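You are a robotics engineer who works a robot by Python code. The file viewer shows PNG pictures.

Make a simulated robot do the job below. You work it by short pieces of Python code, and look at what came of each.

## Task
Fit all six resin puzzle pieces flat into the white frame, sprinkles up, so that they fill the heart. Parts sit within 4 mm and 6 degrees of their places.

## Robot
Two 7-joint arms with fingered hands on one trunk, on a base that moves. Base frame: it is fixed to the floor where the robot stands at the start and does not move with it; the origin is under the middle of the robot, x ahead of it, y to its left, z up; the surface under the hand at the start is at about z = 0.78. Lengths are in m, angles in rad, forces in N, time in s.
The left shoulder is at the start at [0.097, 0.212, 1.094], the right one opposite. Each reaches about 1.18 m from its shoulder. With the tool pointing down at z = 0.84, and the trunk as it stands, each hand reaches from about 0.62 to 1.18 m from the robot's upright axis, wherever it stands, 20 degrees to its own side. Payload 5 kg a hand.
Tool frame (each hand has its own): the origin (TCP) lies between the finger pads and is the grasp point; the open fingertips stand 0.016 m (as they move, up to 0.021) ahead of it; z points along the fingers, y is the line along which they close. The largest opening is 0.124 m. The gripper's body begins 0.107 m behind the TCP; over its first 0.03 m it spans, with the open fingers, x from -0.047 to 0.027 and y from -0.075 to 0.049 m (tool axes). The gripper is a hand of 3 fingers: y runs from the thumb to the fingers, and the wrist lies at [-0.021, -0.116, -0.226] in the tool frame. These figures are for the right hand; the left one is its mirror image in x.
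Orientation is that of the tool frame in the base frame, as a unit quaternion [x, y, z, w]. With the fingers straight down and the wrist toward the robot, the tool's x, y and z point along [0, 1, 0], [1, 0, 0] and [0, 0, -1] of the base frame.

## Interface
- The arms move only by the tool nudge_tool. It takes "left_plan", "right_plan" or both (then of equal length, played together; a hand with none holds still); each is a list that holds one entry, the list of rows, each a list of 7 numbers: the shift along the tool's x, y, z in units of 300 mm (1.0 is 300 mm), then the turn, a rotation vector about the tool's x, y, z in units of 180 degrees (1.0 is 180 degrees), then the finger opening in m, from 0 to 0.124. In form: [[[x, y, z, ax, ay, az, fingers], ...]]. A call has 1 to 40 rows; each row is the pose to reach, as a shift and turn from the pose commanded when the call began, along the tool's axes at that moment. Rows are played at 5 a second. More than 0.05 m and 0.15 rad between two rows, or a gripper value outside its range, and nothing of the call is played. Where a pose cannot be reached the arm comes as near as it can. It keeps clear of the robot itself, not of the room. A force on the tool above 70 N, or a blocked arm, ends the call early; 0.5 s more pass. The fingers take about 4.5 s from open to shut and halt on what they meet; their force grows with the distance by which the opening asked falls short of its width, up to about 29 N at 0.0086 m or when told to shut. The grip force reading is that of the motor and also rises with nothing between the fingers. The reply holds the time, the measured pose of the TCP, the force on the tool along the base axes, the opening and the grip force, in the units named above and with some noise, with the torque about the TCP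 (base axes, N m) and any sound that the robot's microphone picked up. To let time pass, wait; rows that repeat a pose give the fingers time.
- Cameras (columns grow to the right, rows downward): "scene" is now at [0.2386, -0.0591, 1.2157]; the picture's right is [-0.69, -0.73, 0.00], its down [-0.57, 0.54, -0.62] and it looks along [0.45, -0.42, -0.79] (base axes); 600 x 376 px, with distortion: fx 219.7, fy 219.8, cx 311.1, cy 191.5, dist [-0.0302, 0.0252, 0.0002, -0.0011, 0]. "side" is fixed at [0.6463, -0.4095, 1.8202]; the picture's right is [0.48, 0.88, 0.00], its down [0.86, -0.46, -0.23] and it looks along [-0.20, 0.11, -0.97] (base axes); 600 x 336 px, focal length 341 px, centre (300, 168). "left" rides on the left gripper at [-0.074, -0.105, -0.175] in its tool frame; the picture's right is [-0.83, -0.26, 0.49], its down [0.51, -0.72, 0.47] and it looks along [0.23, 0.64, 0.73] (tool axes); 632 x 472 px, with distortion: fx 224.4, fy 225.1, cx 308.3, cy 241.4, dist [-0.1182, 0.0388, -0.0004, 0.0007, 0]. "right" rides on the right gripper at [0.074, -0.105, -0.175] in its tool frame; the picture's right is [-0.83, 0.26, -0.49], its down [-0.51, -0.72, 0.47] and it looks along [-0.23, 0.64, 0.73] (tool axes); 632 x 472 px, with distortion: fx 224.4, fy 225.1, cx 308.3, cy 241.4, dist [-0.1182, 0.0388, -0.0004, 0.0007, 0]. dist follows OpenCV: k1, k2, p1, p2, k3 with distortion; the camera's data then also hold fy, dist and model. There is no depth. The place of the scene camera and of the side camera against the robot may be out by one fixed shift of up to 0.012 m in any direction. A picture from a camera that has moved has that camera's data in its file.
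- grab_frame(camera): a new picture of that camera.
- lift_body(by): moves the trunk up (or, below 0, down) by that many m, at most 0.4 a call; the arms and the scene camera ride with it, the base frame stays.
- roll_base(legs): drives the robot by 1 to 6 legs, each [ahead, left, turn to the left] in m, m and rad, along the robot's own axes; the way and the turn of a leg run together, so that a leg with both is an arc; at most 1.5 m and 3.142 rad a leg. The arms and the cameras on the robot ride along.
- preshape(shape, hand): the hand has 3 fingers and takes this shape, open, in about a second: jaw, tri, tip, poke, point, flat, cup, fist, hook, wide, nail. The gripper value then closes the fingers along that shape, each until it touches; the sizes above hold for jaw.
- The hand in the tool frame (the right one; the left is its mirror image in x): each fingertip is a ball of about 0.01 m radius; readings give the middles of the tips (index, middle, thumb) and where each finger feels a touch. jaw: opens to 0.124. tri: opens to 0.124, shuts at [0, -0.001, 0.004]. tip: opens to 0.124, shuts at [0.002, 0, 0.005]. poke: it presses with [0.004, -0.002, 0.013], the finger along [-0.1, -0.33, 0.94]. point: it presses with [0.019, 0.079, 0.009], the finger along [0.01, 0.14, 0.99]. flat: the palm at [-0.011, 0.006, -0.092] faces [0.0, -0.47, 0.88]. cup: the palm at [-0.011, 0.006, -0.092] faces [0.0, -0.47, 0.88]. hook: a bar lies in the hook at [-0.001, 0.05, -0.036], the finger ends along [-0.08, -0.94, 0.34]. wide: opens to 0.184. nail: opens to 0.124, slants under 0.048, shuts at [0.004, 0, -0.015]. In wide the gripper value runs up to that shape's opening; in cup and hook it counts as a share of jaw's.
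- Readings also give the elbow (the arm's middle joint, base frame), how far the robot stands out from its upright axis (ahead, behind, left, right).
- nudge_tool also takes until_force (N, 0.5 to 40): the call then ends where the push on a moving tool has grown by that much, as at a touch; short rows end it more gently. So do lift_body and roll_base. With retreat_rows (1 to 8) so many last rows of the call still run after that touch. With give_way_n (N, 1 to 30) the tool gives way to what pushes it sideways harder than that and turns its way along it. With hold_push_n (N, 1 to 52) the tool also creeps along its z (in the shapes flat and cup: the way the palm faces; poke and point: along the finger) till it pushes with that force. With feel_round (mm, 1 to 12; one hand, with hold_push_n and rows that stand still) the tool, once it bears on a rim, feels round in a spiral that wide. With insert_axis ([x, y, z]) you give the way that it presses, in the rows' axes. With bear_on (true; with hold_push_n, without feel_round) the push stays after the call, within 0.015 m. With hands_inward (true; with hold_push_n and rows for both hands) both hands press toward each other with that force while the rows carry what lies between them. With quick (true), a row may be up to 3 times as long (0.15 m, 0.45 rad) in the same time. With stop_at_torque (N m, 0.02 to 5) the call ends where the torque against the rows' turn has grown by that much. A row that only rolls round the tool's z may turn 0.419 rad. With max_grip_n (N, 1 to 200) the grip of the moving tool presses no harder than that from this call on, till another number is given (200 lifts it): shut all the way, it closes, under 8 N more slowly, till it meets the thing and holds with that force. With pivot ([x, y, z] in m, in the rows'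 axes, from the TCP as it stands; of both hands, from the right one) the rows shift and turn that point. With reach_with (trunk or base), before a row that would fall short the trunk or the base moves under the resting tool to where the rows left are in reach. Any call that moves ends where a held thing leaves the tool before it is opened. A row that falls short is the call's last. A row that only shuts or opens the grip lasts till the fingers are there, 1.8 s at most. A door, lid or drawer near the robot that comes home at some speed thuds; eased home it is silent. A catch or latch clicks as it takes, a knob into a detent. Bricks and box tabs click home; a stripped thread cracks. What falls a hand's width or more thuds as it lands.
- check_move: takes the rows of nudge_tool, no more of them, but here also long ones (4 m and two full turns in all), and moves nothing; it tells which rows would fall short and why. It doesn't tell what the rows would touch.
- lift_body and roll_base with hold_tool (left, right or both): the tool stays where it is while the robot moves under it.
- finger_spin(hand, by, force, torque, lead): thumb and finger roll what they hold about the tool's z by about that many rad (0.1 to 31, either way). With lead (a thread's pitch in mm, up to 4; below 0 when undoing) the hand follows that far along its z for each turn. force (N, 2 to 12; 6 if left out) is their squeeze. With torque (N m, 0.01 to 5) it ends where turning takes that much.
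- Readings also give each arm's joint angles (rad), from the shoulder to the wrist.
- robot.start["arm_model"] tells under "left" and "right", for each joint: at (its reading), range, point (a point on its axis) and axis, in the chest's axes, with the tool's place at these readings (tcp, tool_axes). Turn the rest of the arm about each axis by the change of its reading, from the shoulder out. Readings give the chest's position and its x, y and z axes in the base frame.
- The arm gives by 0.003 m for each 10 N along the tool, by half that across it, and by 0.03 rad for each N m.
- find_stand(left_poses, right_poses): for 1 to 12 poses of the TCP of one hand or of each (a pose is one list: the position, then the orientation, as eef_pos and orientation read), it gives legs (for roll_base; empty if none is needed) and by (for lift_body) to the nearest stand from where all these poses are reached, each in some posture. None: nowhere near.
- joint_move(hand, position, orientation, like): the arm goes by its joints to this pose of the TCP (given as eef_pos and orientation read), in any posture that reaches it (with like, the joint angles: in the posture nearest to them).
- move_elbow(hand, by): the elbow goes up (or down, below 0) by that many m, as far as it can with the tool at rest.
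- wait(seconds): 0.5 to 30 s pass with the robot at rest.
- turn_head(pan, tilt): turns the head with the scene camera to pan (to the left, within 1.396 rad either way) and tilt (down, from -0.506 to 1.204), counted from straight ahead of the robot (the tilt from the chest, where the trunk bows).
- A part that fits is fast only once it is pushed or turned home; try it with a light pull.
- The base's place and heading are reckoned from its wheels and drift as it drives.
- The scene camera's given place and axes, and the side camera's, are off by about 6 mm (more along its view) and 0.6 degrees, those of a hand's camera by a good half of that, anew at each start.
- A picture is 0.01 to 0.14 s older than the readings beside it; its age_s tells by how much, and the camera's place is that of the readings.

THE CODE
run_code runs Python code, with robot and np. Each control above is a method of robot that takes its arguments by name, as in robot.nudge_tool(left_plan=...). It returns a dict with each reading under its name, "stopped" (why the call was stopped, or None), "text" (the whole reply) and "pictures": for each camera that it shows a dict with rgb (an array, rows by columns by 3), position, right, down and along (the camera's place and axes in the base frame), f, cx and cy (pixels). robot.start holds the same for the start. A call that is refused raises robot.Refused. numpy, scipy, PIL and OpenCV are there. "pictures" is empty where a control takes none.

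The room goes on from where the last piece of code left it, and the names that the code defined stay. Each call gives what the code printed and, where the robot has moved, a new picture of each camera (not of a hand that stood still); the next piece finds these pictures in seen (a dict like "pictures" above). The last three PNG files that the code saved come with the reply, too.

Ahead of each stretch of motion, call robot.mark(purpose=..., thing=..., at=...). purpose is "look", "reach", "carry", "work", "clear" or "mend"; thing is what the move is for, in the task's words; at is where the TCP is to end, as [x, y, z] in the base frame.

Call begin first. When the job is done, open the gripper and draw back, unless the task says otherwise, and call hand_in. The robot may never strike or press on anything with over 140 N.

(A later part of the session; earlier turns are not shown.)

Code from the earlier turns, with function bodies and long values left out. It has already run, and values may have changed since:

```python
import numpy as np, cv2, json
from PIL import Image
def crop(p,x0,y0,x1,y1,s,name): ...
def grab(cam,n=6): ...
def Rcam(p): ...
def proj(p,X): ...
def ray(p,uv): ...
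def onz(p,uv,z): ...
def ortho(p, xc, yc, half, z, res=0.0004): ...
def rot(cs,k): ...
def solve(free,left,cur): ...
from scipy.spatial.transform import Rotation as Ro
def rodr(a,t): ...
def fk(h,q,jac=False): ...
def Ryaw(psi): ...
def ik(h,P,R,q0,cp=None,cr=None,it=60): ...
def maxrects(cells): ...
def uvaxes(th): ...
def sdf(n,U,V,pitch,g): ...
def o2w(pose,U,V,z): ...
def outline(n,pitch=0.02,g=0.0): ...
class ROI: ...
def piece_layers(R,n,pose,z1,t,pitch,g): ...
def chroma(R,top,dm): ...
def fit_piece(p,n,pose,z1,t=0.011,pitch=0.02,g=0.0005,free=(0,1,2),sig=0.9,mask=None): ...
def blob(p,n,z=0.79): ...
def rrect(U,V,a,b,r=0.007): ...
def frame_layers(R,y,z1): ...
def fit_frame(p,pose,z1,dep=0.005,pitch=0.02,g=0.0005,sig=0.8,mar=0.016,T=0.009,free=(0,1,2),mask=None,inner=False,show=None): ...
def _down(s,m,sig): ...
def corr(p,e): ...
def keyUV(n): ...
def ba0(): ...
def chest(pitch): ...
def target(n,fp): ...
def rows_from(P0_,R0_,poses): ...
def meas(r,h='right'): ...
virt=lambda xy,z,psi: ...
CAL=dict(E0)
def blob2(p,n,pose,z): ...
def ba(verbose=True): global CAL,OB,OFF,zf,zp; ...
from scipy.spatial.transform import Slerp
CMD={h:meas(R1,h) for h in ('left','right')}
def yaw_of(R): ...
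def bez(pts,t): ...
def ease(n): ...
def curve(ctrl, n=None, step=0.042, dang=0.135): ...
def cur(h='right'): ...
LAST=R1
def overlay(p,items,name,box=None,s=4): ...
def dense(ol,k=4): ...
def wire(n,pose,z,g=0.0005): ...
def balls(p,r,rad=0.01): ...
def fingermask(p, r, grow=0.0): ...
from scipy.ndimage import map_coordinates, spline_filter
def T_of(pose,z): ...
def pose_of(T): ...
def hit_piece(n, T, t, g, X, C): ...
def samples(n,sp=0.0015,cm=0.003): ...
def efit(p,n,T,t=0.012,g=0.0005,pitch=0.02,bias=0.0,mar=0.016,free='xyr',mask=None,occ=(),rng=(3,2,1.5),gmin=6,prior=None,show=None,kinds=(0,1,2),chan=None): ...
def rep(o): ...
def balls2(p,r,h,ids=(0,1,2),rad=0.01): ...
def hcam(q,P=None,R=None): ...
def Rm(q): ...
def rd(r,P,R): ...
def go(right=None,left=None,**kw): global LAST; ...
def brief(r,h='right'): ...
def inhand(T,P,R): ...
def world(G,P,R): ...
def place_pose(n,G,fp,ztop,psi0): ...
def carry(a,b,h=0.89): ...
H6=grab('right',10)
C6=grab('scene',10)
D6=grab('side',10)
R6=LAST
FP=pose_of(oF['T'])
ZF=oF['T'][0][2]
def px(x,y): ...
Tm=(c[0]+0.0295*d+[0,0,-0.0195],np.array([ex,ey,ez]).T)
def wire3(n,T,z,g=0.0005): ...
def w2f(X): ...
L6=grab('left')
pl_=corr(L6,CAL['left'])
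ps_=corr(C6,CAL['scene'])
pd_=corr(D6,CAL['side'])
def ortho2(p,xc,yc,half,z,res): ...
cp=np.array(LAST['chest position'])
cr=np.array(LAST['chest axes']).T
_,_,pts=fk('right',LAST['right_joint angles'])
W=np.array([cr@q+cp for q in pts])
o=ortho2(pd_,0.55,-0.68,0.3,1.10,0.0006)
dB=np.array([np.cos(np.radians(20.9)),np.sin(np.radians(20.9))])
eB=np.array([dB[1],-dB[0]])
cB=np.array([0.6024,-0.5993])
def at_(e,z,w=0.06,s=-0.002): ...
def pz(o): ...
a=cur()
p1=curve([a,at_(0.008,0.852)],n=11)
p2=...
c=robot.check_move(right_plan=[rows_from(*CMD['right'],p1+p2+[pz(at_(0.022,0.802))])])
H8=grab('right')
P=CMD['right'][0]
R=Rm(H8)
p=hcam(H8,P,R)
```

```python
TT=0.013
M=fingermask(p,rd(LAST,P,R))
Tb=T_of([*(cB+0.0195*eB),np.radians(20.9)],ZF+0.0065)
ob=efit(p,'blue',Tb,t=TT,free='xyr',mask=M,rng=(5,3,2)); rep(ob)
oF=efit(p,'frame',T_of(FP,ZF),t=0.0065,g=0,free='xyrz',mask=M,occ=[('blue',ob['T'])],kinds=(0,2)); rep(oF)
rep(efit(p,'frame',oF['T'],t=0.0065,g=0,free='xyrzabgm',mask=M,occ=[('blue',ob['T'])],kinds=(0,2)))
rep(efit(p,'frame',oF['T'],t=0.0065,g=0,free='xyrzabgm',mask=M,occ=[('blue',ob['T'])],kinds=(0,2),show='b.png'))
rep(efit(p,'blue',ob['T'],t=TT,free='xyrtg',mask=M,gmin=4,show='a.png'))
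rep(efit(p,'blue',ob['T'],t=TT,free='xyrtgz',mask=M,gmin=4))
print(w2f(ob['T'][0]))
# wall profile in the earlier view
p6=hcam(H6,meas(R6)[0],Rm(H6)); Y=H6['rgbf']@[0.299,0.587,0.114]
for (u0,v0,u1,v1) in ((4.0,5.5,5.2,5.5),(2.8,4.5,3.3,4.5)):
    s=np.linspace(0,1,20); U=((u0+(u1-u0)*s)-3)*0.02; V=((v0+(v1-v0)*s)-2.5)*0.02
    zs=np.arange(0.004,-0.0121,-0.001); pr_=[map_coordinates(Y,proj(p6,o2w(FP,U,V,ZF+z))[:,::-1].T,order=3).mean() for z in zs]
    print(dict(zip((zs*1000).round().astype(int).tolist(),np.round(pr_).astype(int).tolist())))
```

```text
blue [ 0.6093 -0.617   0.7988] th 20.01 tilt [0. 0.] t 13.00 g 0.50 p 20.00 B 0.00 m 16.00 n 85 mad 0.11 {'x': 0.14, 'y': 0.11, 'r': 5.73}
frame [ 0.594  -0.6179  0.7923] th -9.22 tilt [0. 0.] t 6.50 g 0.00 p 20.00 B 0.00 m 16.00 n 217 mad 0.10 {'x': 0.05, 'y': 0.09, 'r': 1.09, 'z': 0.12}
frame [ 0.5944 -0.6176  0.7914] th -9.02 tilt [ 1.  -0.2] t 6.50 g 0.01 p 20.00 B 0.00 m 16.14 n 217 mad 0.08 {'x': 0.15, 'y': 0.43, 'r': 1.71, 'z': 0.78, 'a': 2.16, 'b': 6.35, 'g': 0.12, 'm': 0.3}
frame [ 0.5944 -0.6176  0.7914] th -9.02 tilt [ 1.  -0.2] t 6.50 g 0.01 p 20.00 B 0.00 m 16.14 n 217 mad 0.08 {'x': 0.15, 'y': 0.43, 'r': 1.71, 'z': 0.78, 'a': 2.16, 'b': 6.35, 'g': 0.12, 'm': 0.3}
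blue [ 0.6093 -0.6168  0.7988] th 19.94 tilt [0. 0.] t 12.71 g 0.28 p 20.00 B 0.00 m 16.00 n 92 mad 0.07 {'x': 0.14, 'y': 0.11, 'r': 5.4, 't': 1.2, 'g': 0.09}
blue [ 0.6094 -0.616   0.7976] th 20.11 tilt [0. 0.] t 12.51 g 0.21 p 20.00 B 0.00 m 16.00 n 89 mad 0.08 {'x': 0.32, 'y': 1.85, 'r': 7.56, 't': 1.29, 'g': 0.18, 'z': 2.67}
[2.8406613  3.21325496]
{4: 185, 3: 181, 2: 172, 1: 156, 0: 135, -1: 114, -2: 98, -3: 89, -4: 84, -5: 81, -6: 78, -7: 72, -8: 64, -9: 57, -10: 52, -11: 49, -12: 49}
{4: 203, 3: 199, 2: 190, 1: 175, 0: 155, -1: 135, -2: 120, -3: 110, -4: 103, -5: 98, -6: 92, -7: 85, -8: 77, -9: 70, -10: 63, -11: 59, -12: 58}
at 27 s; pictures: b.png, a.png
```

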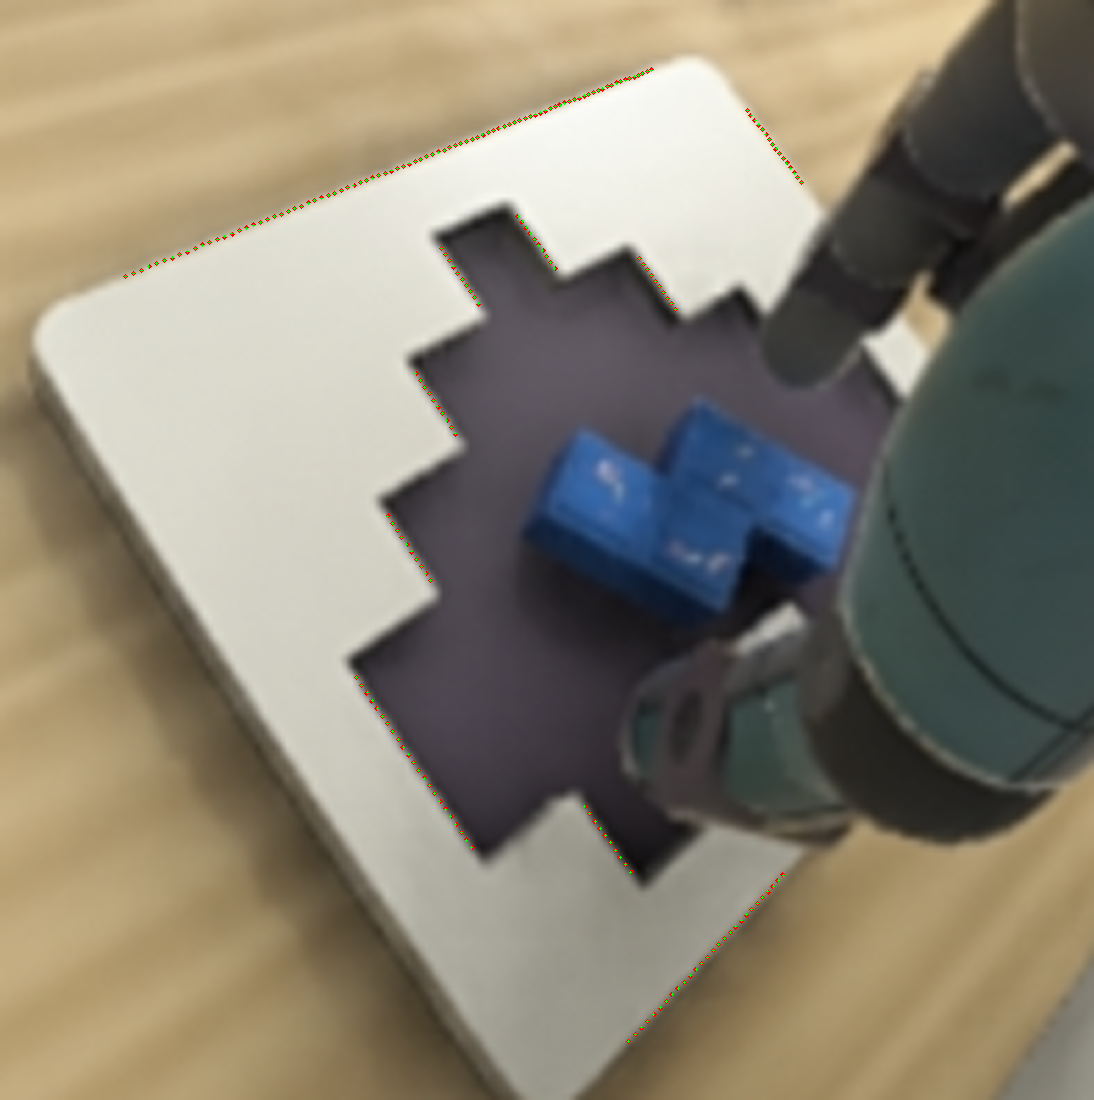

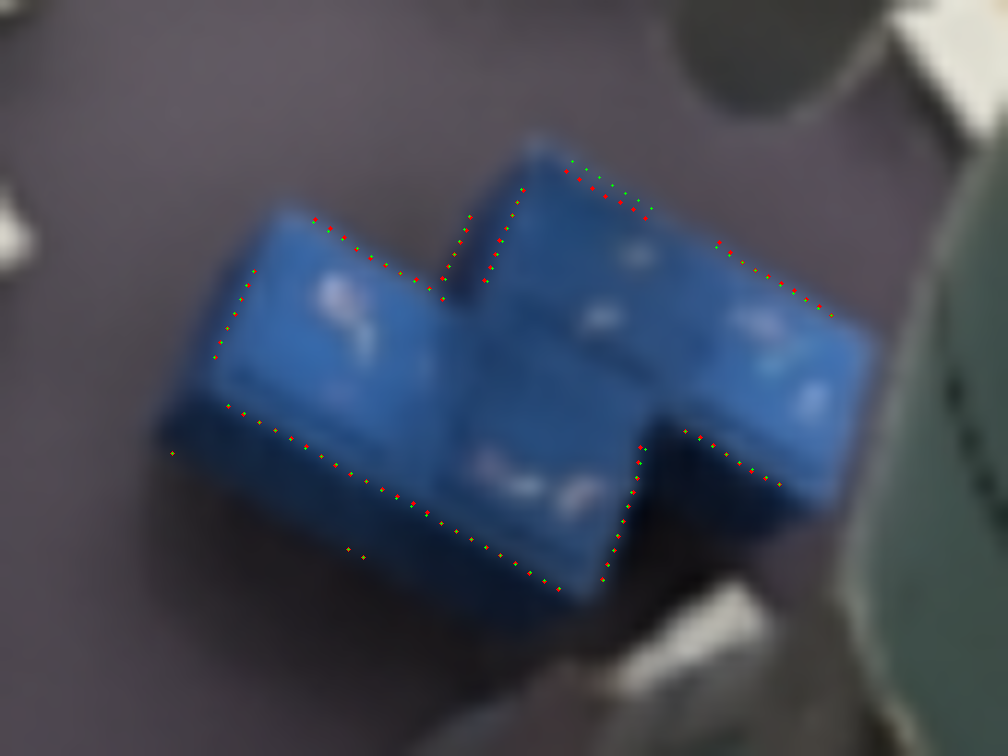

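```python
DEP=0.008
ob=efit(p,'blue',T_of(pose_of(ob['T']),ZF-DEP+TT),t=TT,free='xyr',mask=M); rep(ob)
bp=pose_of(ob['T']); psi=np.degrees(bp[2])+90; Rc=Ryaw(psi)
xy=bp[:2]+(Rc@[0.002,0.0,0])[:2]
robot.mark(purpose="mend",thing="blue puzzle piece",at=[*xy.tolist(),0.80])
r=go(right=[(np.r_[xy,z],Rc,0.048) for z in (0.820,0.809,0.804)])
r=go(right=[(np.r_[xy,z],Rc,0.048) for z in np.arange(0.8032,0.795,-0.0008)],until_force=3)
H9=grab('right'); P=CMD['right'][0]; R=Rm(H9); p=hcam(H9,P,R); R9=LAST; P9=P.copy()
M=fingermask(p,rd(LAST,P,R))
oF=efit(p,'frame',T_of(FP,ZF),t=DEP,g=0,free='xyrz',mask=M,occ=[('blue',ob['T'])],kinds=(0,2)); rep(oF)
ob=efit(p,'blue',T_of(pose_of(ob['T']),oF['T'][0][2]-DEP+TT),t=TT,free='xyr',mask=M,show='a.png'); rep(ob); print(inhand(ob['T'],P,R)[0])
```

```text
blue [ 0.6095 -0.616   0.7973] th 20.21 tilt [0. 0.] t 13.00 g 0.50 p 20.00 B 0.00 m 16.00 n 89 mad 0.15 {'x': 0.16, 'y': 0.11, 'r': 5.72}
t 28.3 stop None pos [ 0.6066 -0.617   0.8051] yaw 110.62 err mm [-1.  -0.3  1.1] deg [0.23 0.04 0.41] F [-0.8, 0.7, -0.1] w 0.0469 gf 0.0
   tips [0.0007, 0.0327, 0.0048] [0.0004, -0.0339, 0.0041] elbow [0.2504, -0.5913, 1.1125] q [-0.775, 2.014, 0.878, 0.585, 2.606, -1.719, -2.173] {}
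t 30.4 stop stopped in row 8 (right hand): the force on the tool changed by as much as was asked; the commanded pose now lies on the row's line, as far along as the tool got pos [ 0.6065 -0.6162  0.8011] yaw 110.51 err mm [-1.1  0.5  0. ] deg [0.23 0.04 0.29] F [0.2, -0.8, 0.9] w 0.0484 gf 0.0
   tips [-0.0001, 0.034, 0.0052] [-0.0009, -0.0355, 0.0032] elbow [0.2515, -0.5912, 1.1084] q [-0.778, 2.011, 0.878, 0.592, 2.606, -1.712, -2.171] {'right_touch': [[0.0037, 0.0368, 0.0174], None, None]}
frame [ 0.5945 -0.6182  0.7926] th -9.24 tilt [0. 0.] t 8.00 g 0.00 p 20.00 B 0.00 m 16.00 n 281 mad 0.10 {'x': 0.04, 'y': 0.05, 'r': 0.78, 'z': 0.08}
blue [ 0.6099 -0.6163  0.7976] th 19.98 tilt [0. 0.] t 13.00 g 0.50 p 20.00 B 0.00 m 16.00 n 48 mad 0.13 {'x': 0.35, 'y': 0.31, 'r': 20.3}
[-0.00227882 -0.00048355  0.00345254]
at 30 s; pictures: scene, right, side, a.png
```

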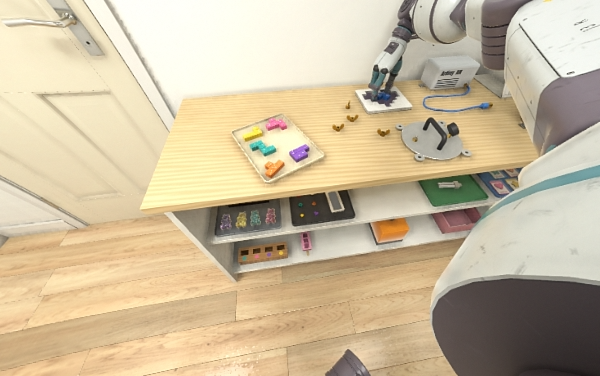

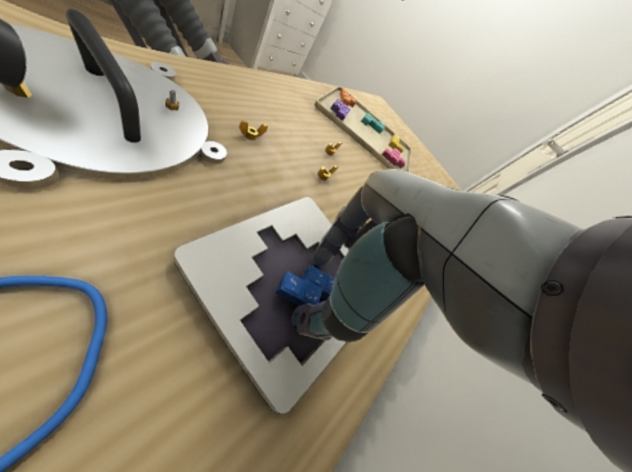

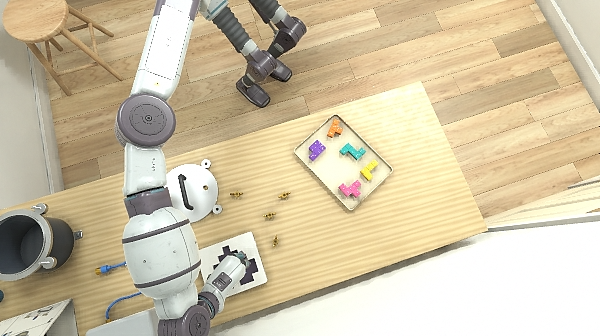

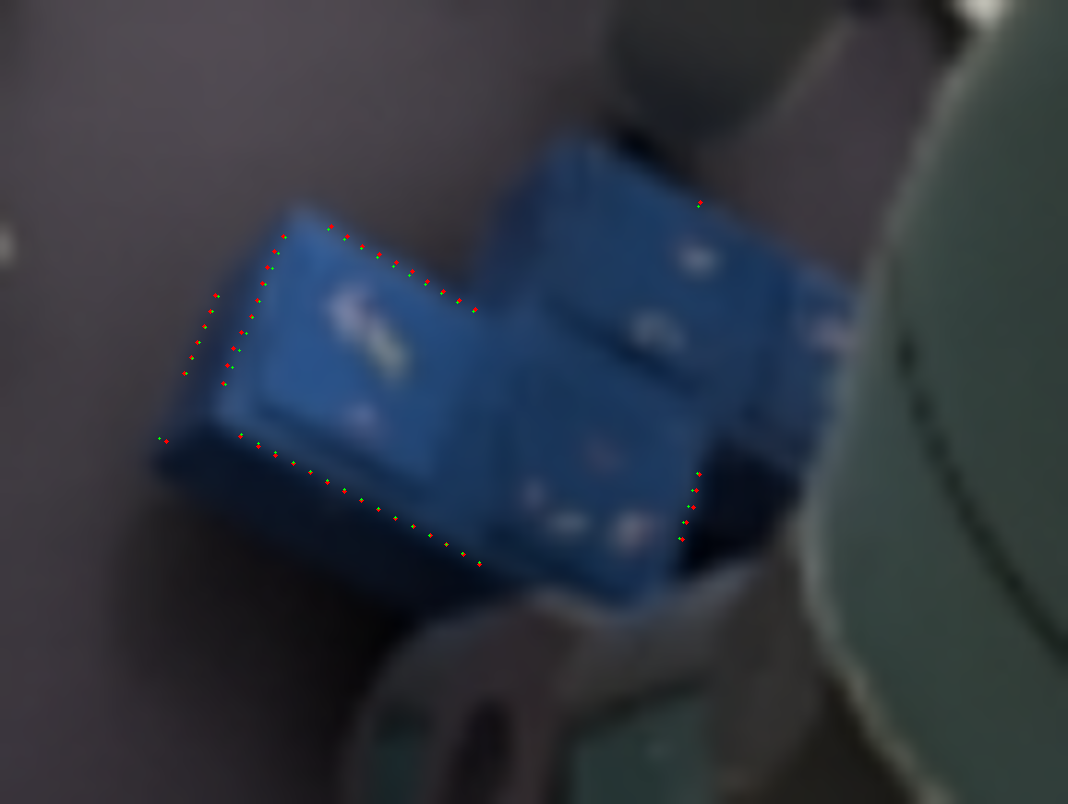

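```python
LEV=-1.0
def Rt(psi,al=None): return Ryaw(psi)@rodr([1,0,0],np.radians(LEV if al is None else al))
def pz(o): return (np.array(o[:3]),Rt(o[3]),o[4])
def curve(ctrl,n=None,step=0.042,dang=0.135):
    T=np.linspace(0,1,300); C=np.array([bez(ctrl,t) for t in T])
    ds=np.maximum(np.linalg.norm(np.diff(C[:,:3],axis=0),axis=1)/step,abs(np.radians(np.diff(C[:,3])))/dang)+1e-9; s=np.r_[0,np.cumsum(ds)]
    if n is None: n=int(np.ceil(s[-1]))+2
    return [pz(bez(ctrl,t)) for t in np.interp(ease(n)*s[-1],s,T)]
def look():
    H=grab('right'); P=CMD['right'][0].copy(); R=Rm(H); p=hcam(H,P,R); return dict(p=p,P=P,R=R,M=fingermask(p,rd(LAST,P,R)),r=LAST,H=H,Rc=CMD['right'][1].copy())
P=CMD['right'][0]-[0,0,0.0008]; Rc=Rt(psi)
r=go(right=[(P,Rc,0.048),(P,Rc,0.0),(P,Rc,0.0)],max_grip_n=5)
V1=look()
if r.get('right_touch') and r['right_touch'][0] and r['right_touch'][2] and not r['stopped']:
    r=go(right=[(P+[0,0,dz],Rc,0.0) for dz in (0.003,0.007,0.010)])
V2=look()
BL=[-0.3,0.1,0.9]
for V in (V1,V2):
    oF=efit(V['p'],'frame',T_of(FP,ZF),t=DEP,g=0,free='xyrz',mask=V['M'],occ=[('blue',ob['T'])],kinds=(0,2)); rep(oF); V['F']=oF['T']
o=efit(V1['p'],'blue',T_of(pose_of(ob['T']),V1['F'][0][2]-DEP+TT),t=TT,free='xyr',mask=V1['M'],gmin=4); rep(o); G=inhand(o['T'],V1['P'],V1['R']); print(G[0])
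o=efit(V2['p'],'blue',world(G,V2['P'],V2['R']),t=TT,free='xyr',mask=V2['M'],gmin=4); rep(o); print(o['d'])
crop(np.hstack([np.clip(V['H']['rgbf'][250:330,260:345]*1.8,0,255).astype(np.uint8) for V in (V1,V2)]),0,0,170,80,9,'a.png')
```

```text
t 32.3 stop None pos [ 0.6068 -0.6191  0.8013] yaw 110.39 err mm [-0.8 -2.4  1. ] deg [-0.3  -0.    0.18] F [0.7, -2.1, 3.6] w 0.033 gf 4.6
   tips [0.0025, 0.0232, 0.0047] [0.0003, -0.0317, 0.0044] elbow [0.251, -0.5899, 1.1066] q [-0.796, 2.021, 0.883, 0.56, 2.62, -1.73, -2.183] {'left_mean force': [0.34, 0.43, 0.17], 'right_mean force': [0.6, -2.04, 4.45], 'right_touch': [[0.0014, 0.0167, 0.0058], None, [0.0011, -0.0283, 0.0096]]}
t 33.2 stop None pos [ 0.6075 -0.618   0.8109] yaw 110.39 err mm [-0.1 -1.3  0.6] deg [-0.06 -0.07  0.18] F [0.2, 0.0, -0.1] w 0.0316 gf 5.0
   tips [0.0019, 0.0253, 0.0052] [-0.0005, -0.0292, 0.0038] elbow [0.2547, -0.5898, 1.1108] q [-0.778, 2.019, 0.885, 0.564, 2.615, -1.742, -2.175] {'right_touch': [[0.0026, 0.0173, 0.0045], None, [0.0, -0.0225, 0.0041]]}
frame [ 0.594  -0.616   0.7917] th -9.14 tilt [0. 0.] t 8.00 g 0.00 p 20.00 B 0.00 m 16.00 n 318 mad 0.10 {'x': 0.04, 'y': 0.04, 'r': 0.73, 'z': 0.08}
frame [ 0.5935 -0.617   0.793 ] th -9.30 tilt [0. 0.] t 8.00 g 0.00 p 20.00 B 0.00 m 16.00 n 263 mad 0.11 {'x': 0.04, 'y': 0.05, 'r': 0.86, 'z': 0.09}
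blue [ 0.6102 -0.6167  0.7967] th 20.40 tilt [0. 0.] t 13.00 g 0.50 p 20.00 B 0.00 m 16.00 n 50 mad 0.08 {'x': 0.36, 'y': 0.34, 'r': 19.74}
[-0.00245524 -0.00094512  0.00360572]
blue [ 0.6098 -0.6161  0.8067] th 19.47 tilt [ 0.  -0.3] t 13.00 g 0.50 p 20.00 B 0.00 m 16.00 n 44 mad 0.11 {'x': 0.44, 'y': 0.48, 'r': 25.79}
[-0.000362    0.00057875  0.          0.          0.         -0.01359596]
at 33 s; pictures: scene, right, side, a.png
```

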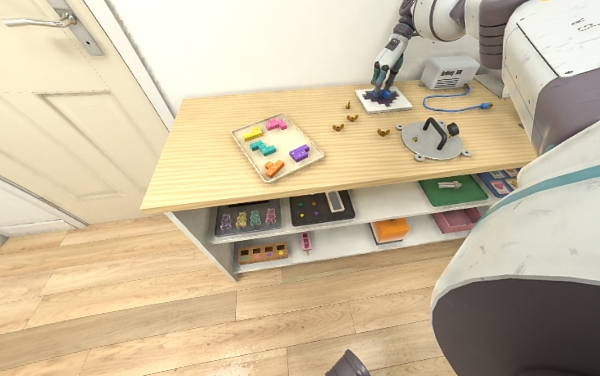

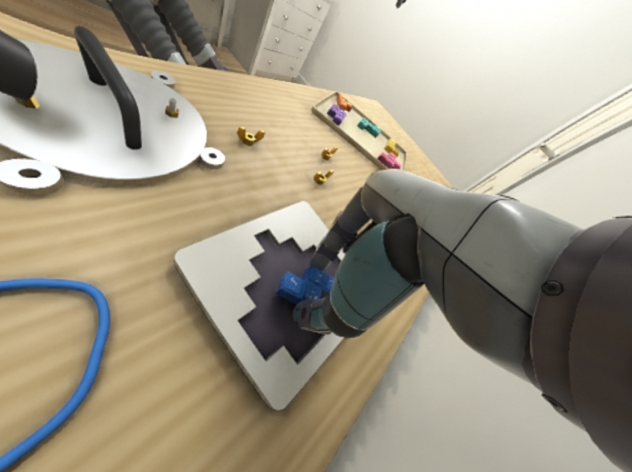

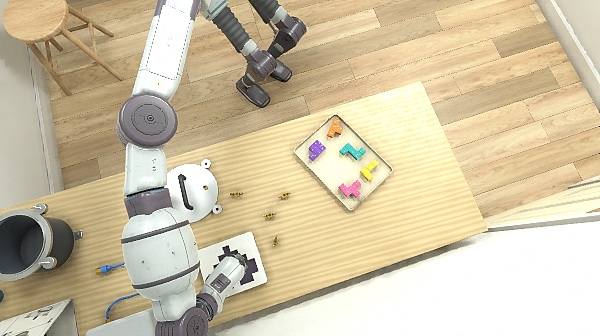

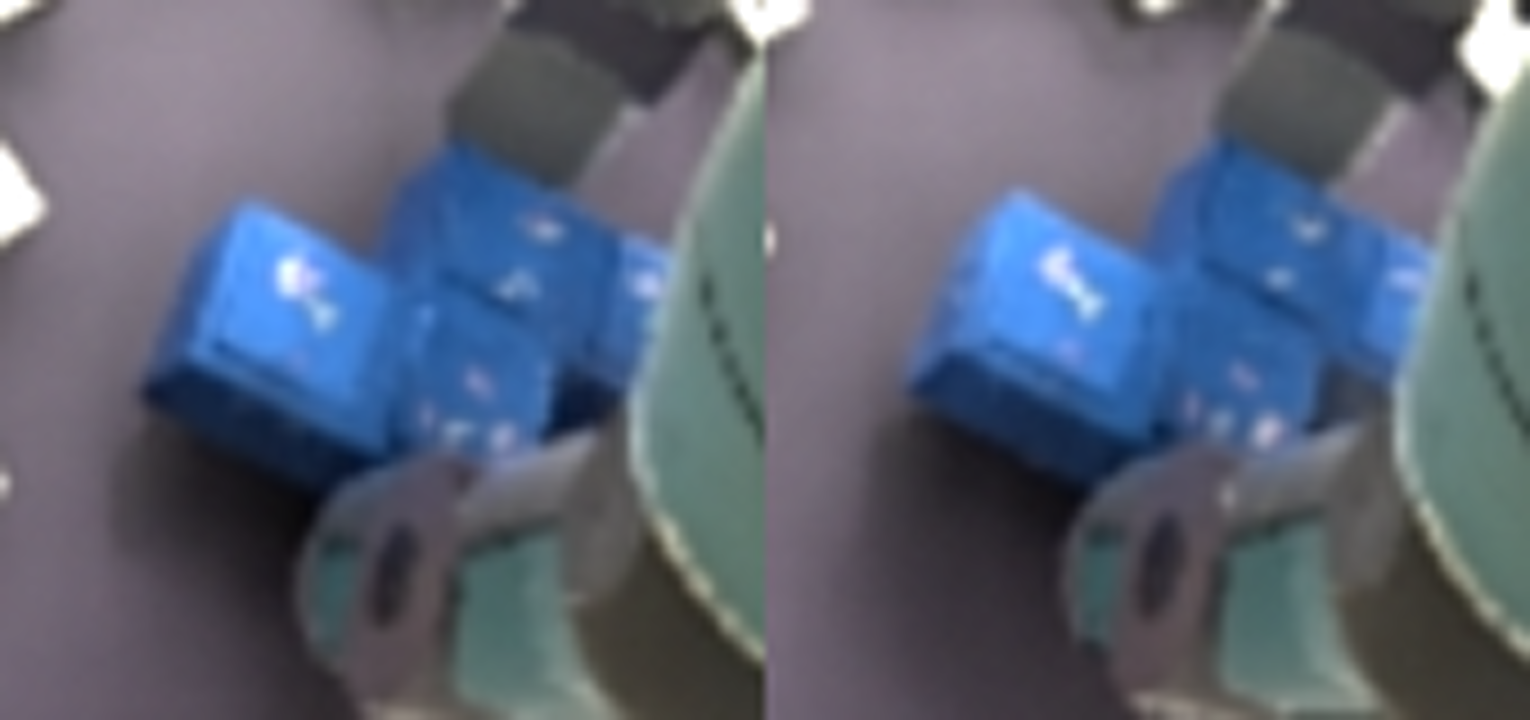

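```python
def des(n,F,dz,du=0,dv=0,tilt_u=0,tilt_v=0,dth=0):
    # piece pose with its bottom middle dz over the rim; tilt_u>0 raises the +u side, tilt_v>0 the +v side
    fp=pose_of(F); tg=target(n,fp); u,v=uvaxes(fp[2]); tg[2]+=np.radians(dth)
    Rr=rodr(np.r_[v,0],-np.radians(tilt_u))@rodr(np.r_[u,0],np.radians(tilt_v))@T_of(tg,0)[1]
    return np.r_[tg[:2]+du*u+dv*v,F[0][2]+dz]+Rr[:,2]*TT,Rr
def moved(Tn,Td,C=None):
    C=CMD['right'] if C is None else C; D=Td[1]@Tn[1].T; return Td[0]+D@(C[0]-Tn[0]),D@C[1]
def lin(C0,C1,n,w,up=0.0):
    sl=Slerp([0,1],Ro.from_matrix([C0[1],C1[1]])); out=[]
    for t in np.clip(ease(n),0,1):
        P=C0[0]+(C1[0]-C0[0])*t; P[2]+=up*4*t*(1-t); out.append((P,sl(t).as_matrix(),w))
    return out
def relF(n,T,F,label=''):
    fp=pose_of(F); tg=target(n,fp); u,v=uvaxes(fp[2]); b=T[0]-T[1][:,2]*TT; d=b[:2]-tg[:2]; dth=(np.degrees(pose_of(T)[2]-tg[2])+180)%360-180
    print(label,n,'du %.2f dv %.2f dz(rim) %.2f dth %.2f tilt_u %.1f tilt_v %.1f'%(d@u*1e3,d@v*1e3,(b[2]-F[0][2])*1e3,dth,-np.degrees(T[1][:2,2]@u),-np.degrees(T[1][:2,2]@v)))
Tn=o['T']; relF('blue',Tn,V2['F']); G=inhand(Tn,V2['P'],V2['R'])
C1=moved(Tn,des('blue',V2['F'],0.0055,du=-0.002,tilt_u=6.5))
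C0=(CMD['right'][0]+[0,0,0.004],CMD['right'][1])
pr=[(C0[0],C0[1],0.0)]+lin(C0,C1,7,0.0,up=0.002)
c=robot.check_move(right_plan=[rows_from(*CMD['right'],pr)]); print(C1[0],c['text'])
if 'every row is in reach' in c['text']:
    robot.mark(purpose="carry",thing="blue puzzle piece",at=(C1[0]-[0,0,0.009]).tolist())
    r=go(right=pr)
V3=look(); V=V3; Tp=world(G,V['P'],V['R'])
oF=efit(V['p'],'frame',T_of(FP,ZF),t=DEP,g=0,free='xyrz',mask=V['M'],occ=[('blue',Tp)],kinds=(0,2),show='b.png'); rep(oF); V['F']=oF['T']
relF('blue',Tp,V['F'],'pred')
o=efit(V['p'],'blue',Tp,t=TT,free='xyr',mask=V['M'],gmin=4,show='c.png'); rep(o); relF('blue',o['T'],V['F'],'fit')
crop(np.hstack([np.clip(V['H']['rgbf'][250:330,260:345]*1.8,0,255).astype(np.uint8) for V in (V2,V3)]),0,0,170,80,9,'a.png')
```

```text
blue du -53.60 dv -13.99 dz(rim) 0.72 dth 28.77 tilt_u -0.3 tilt_v -0.1
[ 0.61335451 -0.66675361  0.8149549 ] every row is in reach
right fingertips at the last pose, as now bent (base frame): [[0.614, -0.643, 0.807], [0.626, -0.665, 0.883], [0.608, -0.697, 0.814]]
t 35.3 stop None pos [ 0.6126 -0.6669  0.815 ] yaw 81.63 err mm [-0.8 -0.1  0. ] deg [0.05 0.09 0.17] F [0.6, 0.3, -0.7] w 0.0316 gf 4.8
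   tips [0.0019, 0.0253, 0.0052] [-0.0005, -0.0292, 0.0038] elbow [0.1975, -0.6467, 1.1262] q [-0.599, 1.862, 0.831, 0.759, 2.492, -1.424, -1.712] {'right_touch': [[0.0021, 0.0165, 0.0051], None, [-0.001, -0.0227, 0.0038]]}
frame [ 0.5947 -0.6184  0.7934] th -9.17 tilt [0. 0.] t 8.00 g 0.00 p 20.00 B 0.00 m 16.00 n 285 mad 0.10 {'x': 0.04, 'y': 0.13, 'r': 0.9, 'z': 0.16}
pred blue du -3.19 dv -1.58 dz(rim) 5.07 dth -0.12 tilt_u 6.4 tilt_v 0.1
blue [ 0.6147 -0.6682  0.8114] th -10.55 tilt [1.1 6.3] t 13.00 g 0.50 p 20.00 B 0.00 m 16.00 n 63 mad 0.22 {'x': 0.16, 'y': 0.3, 'r': 13.48}
fit blue du -2.54 dv -2.39 dz(rim) 5.07 dth -1.38 tilt_u 6.4 tilt_v -0.1
at 35 s; pictures: scene, right, side, b.png, c.png, a.png
```

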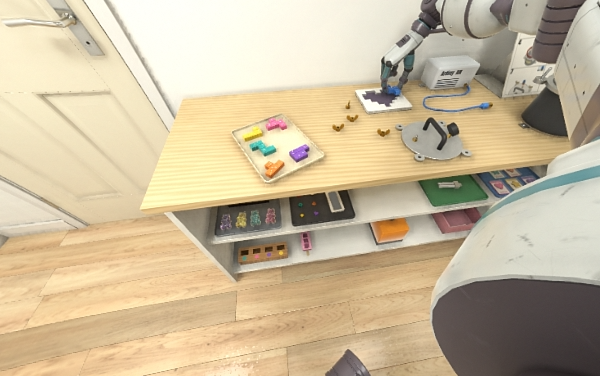

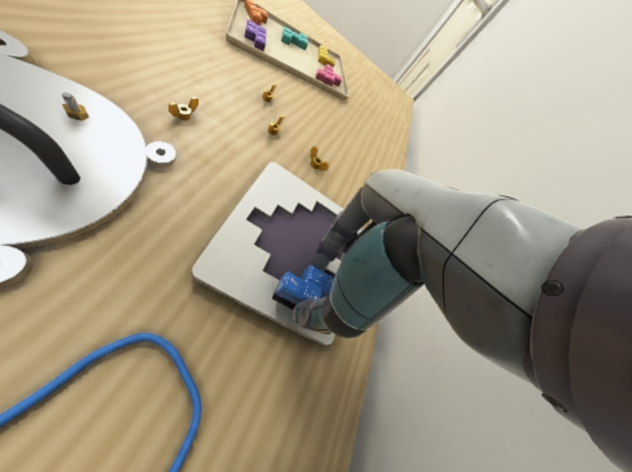

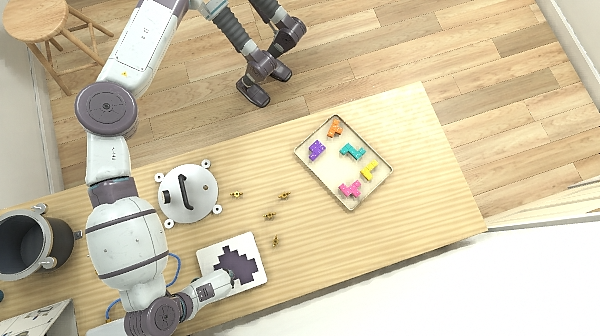

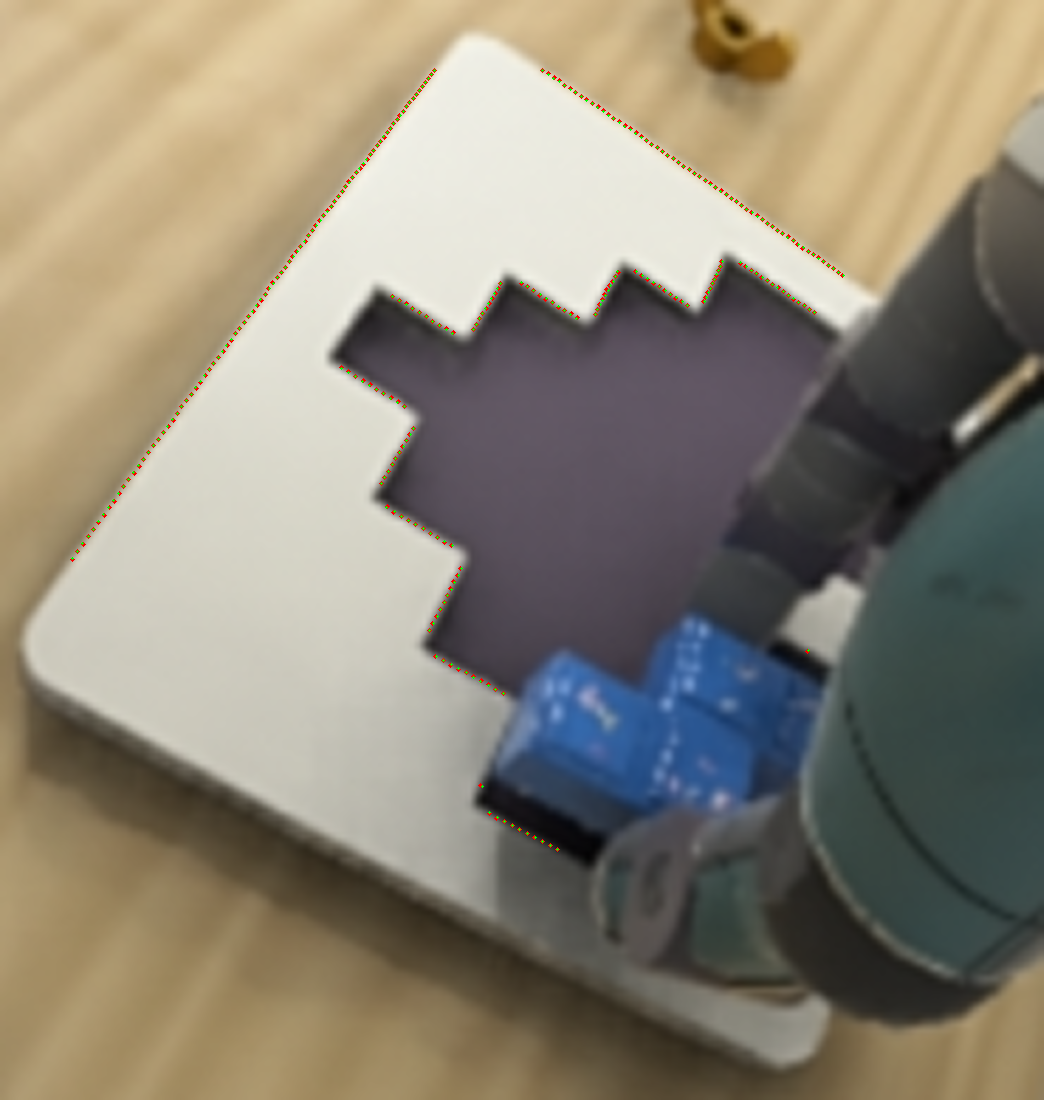

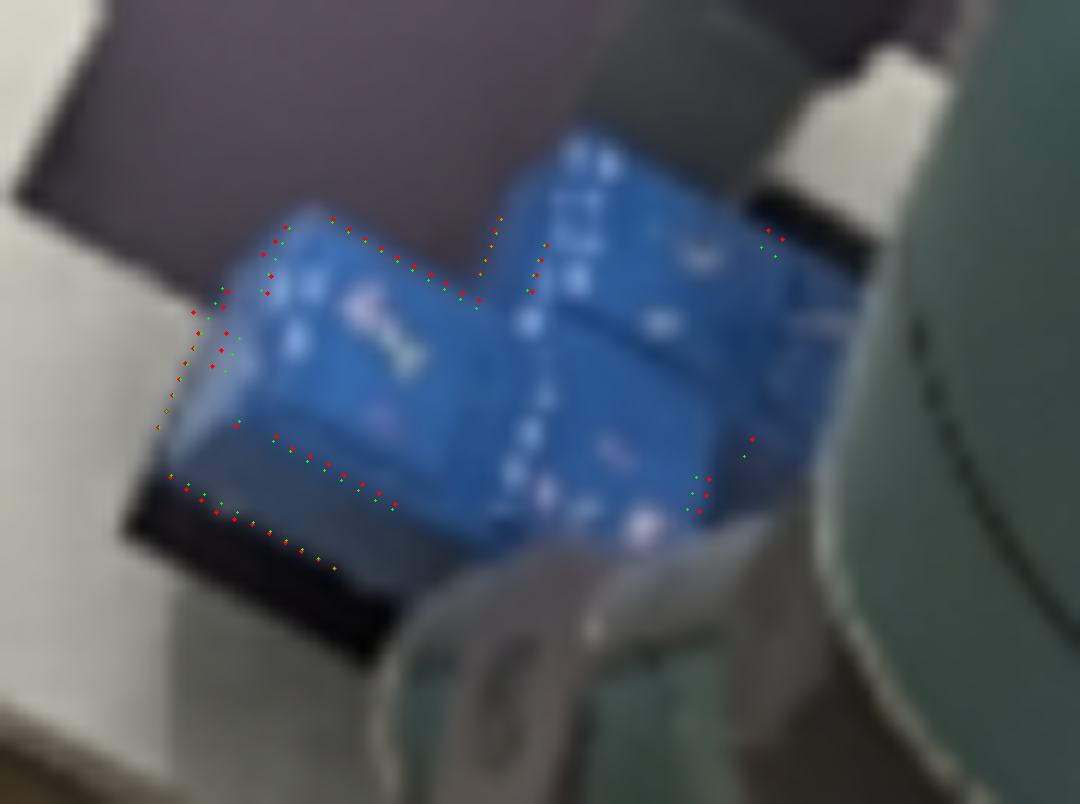

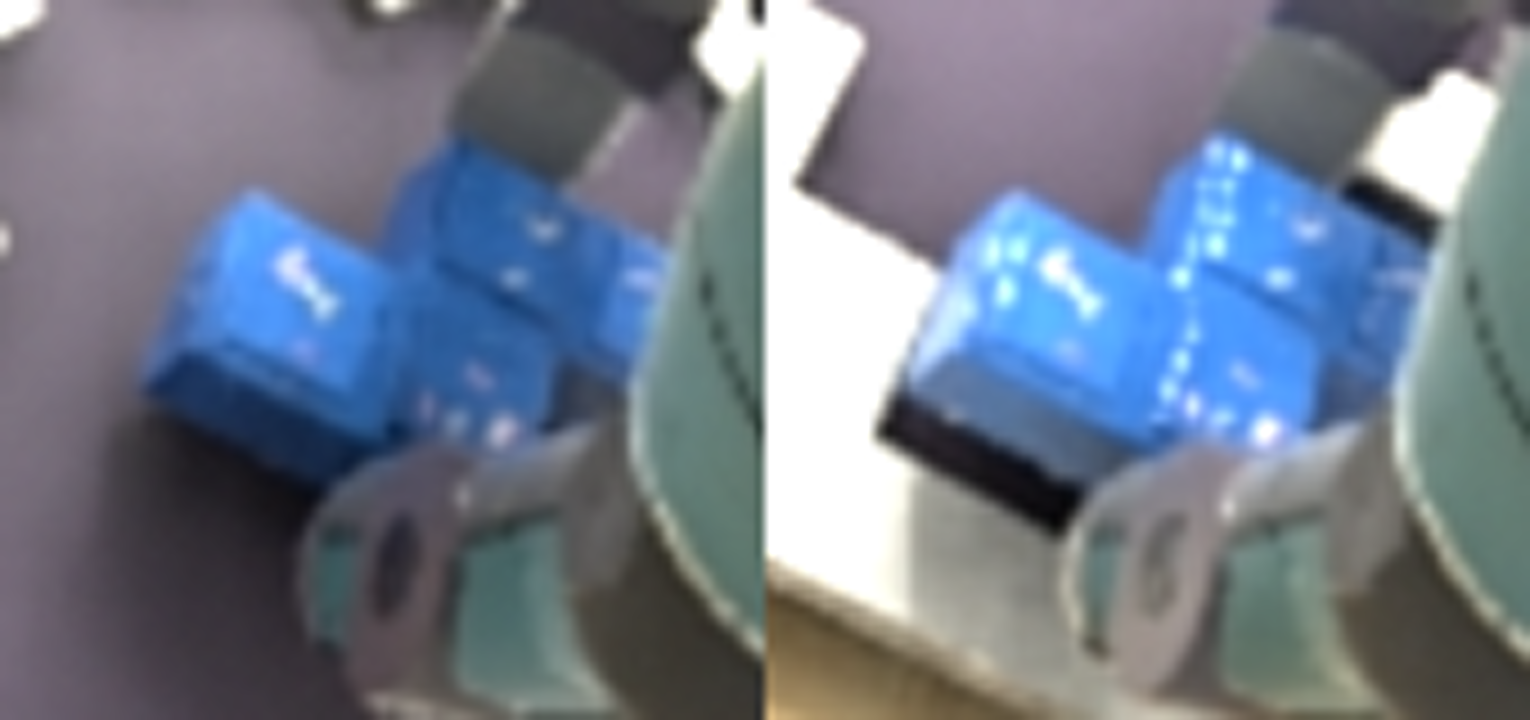

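```python
def polymask(polys):
    m=np.ones((472,632),np.uint8)
    for q in polys: cv2.fillPoly(m,[np.round(q).astype(np.int32)],0)
    return m>0
z9=lambda pts:np.array(pts)/9+[259.5,249.5]
Mb=polymask([z9([(300,600),(318,520),(365,478),(440,452),(520,470),(640,440),(640,380),(680,210),(765,0),(3000,0),(3000,900),(400,760)])])
for V,nm in ((V2,'V2'),(V3,'V3')):
    for ch,lab,gm in (([0.299,0.587,0.114],'Y',3),([-0.8,0,0.8],'B-R',4),([0,0,1],'B',4),([1,0,0],'R',4)):
        Tp=world(G,V['P'],V['R']); o=efit(V['p'],'blue',Tp,t=TT,free='xyr',mask=Mb,gmin=gm,chan=ch,rng=(1.5,1.2),show='a.png' if (nm,lab)==('V2','Y') else None)
        o2=efit(V['p'],'blue',Tp,t=TT,free='xyrgt',mask=Mb,gmin=gm,chan=ch,rng=(1.5,1.2),prior={'t':0.001})
        relF('blue',world(inhand(o['T'],V['P'],V['R']),V3['P'],V3['R']),V3['F'],'%s %s n%d mad %.2f g %.2f t %.1f'%(nm,lab,o['n'],o['mad'],o2['g']*1e3,o2['t']*1e3))
V=V3; Tp=world(G,V['P'],V['R'])
for fr in ('xyrz','xyrzab','xyrzabgm','xyrzB'):
    oF=efit(V['p'],'frame',T_of(FP,ZF),t=DEP,g=0,free=fr,mask=V['M'],occ=[('blue',Tp)],kinds=(0,2)); rep(oF)
    F=oF['T']; l=(Tp[0]-Tp[1][:,2]*TT-F[0])@F[1]; print('   ',((l-[0.05,0.03,0])*1000).round(2))
q=dict(V['p']); q['rgb']=np.clip(255*(V['H']['rgbf']/255)**0.7,0,255).astype(np.uint8)
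overlay(q,[(wire3('blue',Tp,0),(0,255,0)),(wire3('blue',Tp,-TT),(255,255,0)),(wire3('frame',V['F'],0,0),(255,0,0))],'b.png',box=[260,250,345,330],s=13);
```

```text
V2 Y n78 mad 0.11 g 0.37 t 14.0 blue du -3.38 dv -1.62 dz(rim) 5.05 dth 0.36 tilt_u 6.4 tilt_v 0.1
V2 B-R n83 mad 0.10 g 0.30 t 13.0 blue du -3.64 dv -1.83 dz(rim) 5.02 dth 0.87 tilt_u 6.4 tilt_v 0.1
V2 B n86 mad 0.20 g 0.29 t 13.8 blue du -3.76 dv -2.01 dz(rim) 5.00 dth 1.49 tilt_u 6.4 tilt_v 0.1
V2 R n46 mad 0.09 g 0.75 t 14.8 blue du -3.10 dv -1.65 dz(rim) 5.08 dth 0.13 tilt_u 6.4 tilt_v 0.1
V3 Y n93 mad 0.24 g 0.37 t 14.5 blue du -3.67 dv -2.26 dz(rim) 5.07 dth 1.90 tilt_u 6.4 tilt_v 0.3
V3 B-R n82 mad 0.14 g 0.27 t 13.3 blue du -3.68 dv -1.90 dz(rim) 5.07 dth 1.24 tilt_u 6.4 tilt_v 0.2
V3 B n89 mad 0.25 g 0.41 t 13.8 blue du -3.80 dv -1.72 dz(rim) 5.07 dth 2.02 tilt_u 6.4 tilt_v 0.3
V3 R n61 mad 0.22 g 0.21 t 14.8 blue du -3.12 dv -2.72 dz(rim) 5.07 dth 1.10 tilt_u 6.4 tilt_v 0.2
frame [ 0.5947 -0.6184  0.7934] th -9.17 tilt [0. 0.] t 8.00 g 0.00 p 20.00 B 0.00 m 16.00 n 285 mad 0.10 {'x': 0.04, 'y': 0.13, 'r': 0.9, 'z': 0.16}
    [-3.19 -1.58  5.07]
frame [ 0.5948 -0.6181  0.7928] th -9.17 tilt [ 0.2 -0.3] t 8.00 g 0.00 p 20.00 B 0.00 m 16.00 n 287 mad 0.01 {'x': 0.04, 'y': 0.18, 'r': 0.97, 'z': 0.32, 'a': 2.31, 'b': 2.74}
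    [-2.94 -1.58  5.94]
frame [ 0.5948 -0.6181  0.7928] th -9.17 tilt [ 0.2 -0.3] t 8.00 g 0.02 p 20.00 B 0.00 m 16.00 n 287 mad 0.01 {'x': 0.19, 'y': 0.3, 'r': 0.99, 'z': 0.53, 'a': 2.6, 'b': 2.81, 'g': 0.11, 'm': 0.21}
    [-2.93 -1.57  5.97]
frame [ 0.5947 -0.6184  0.7934] th -9.16 tilt [0. 0.] t 8.00 g 0.00 p 20.00 B 0.00 m 16.00 n 285 mad 0.09 {'x': 0.04, 'y': 0.13, 'r': 0.9, 'z': 0.17, 'B': 28.71}
    [-3.18 -1.58  5.08]
at 35 s; pictures: a.png, b.png
```

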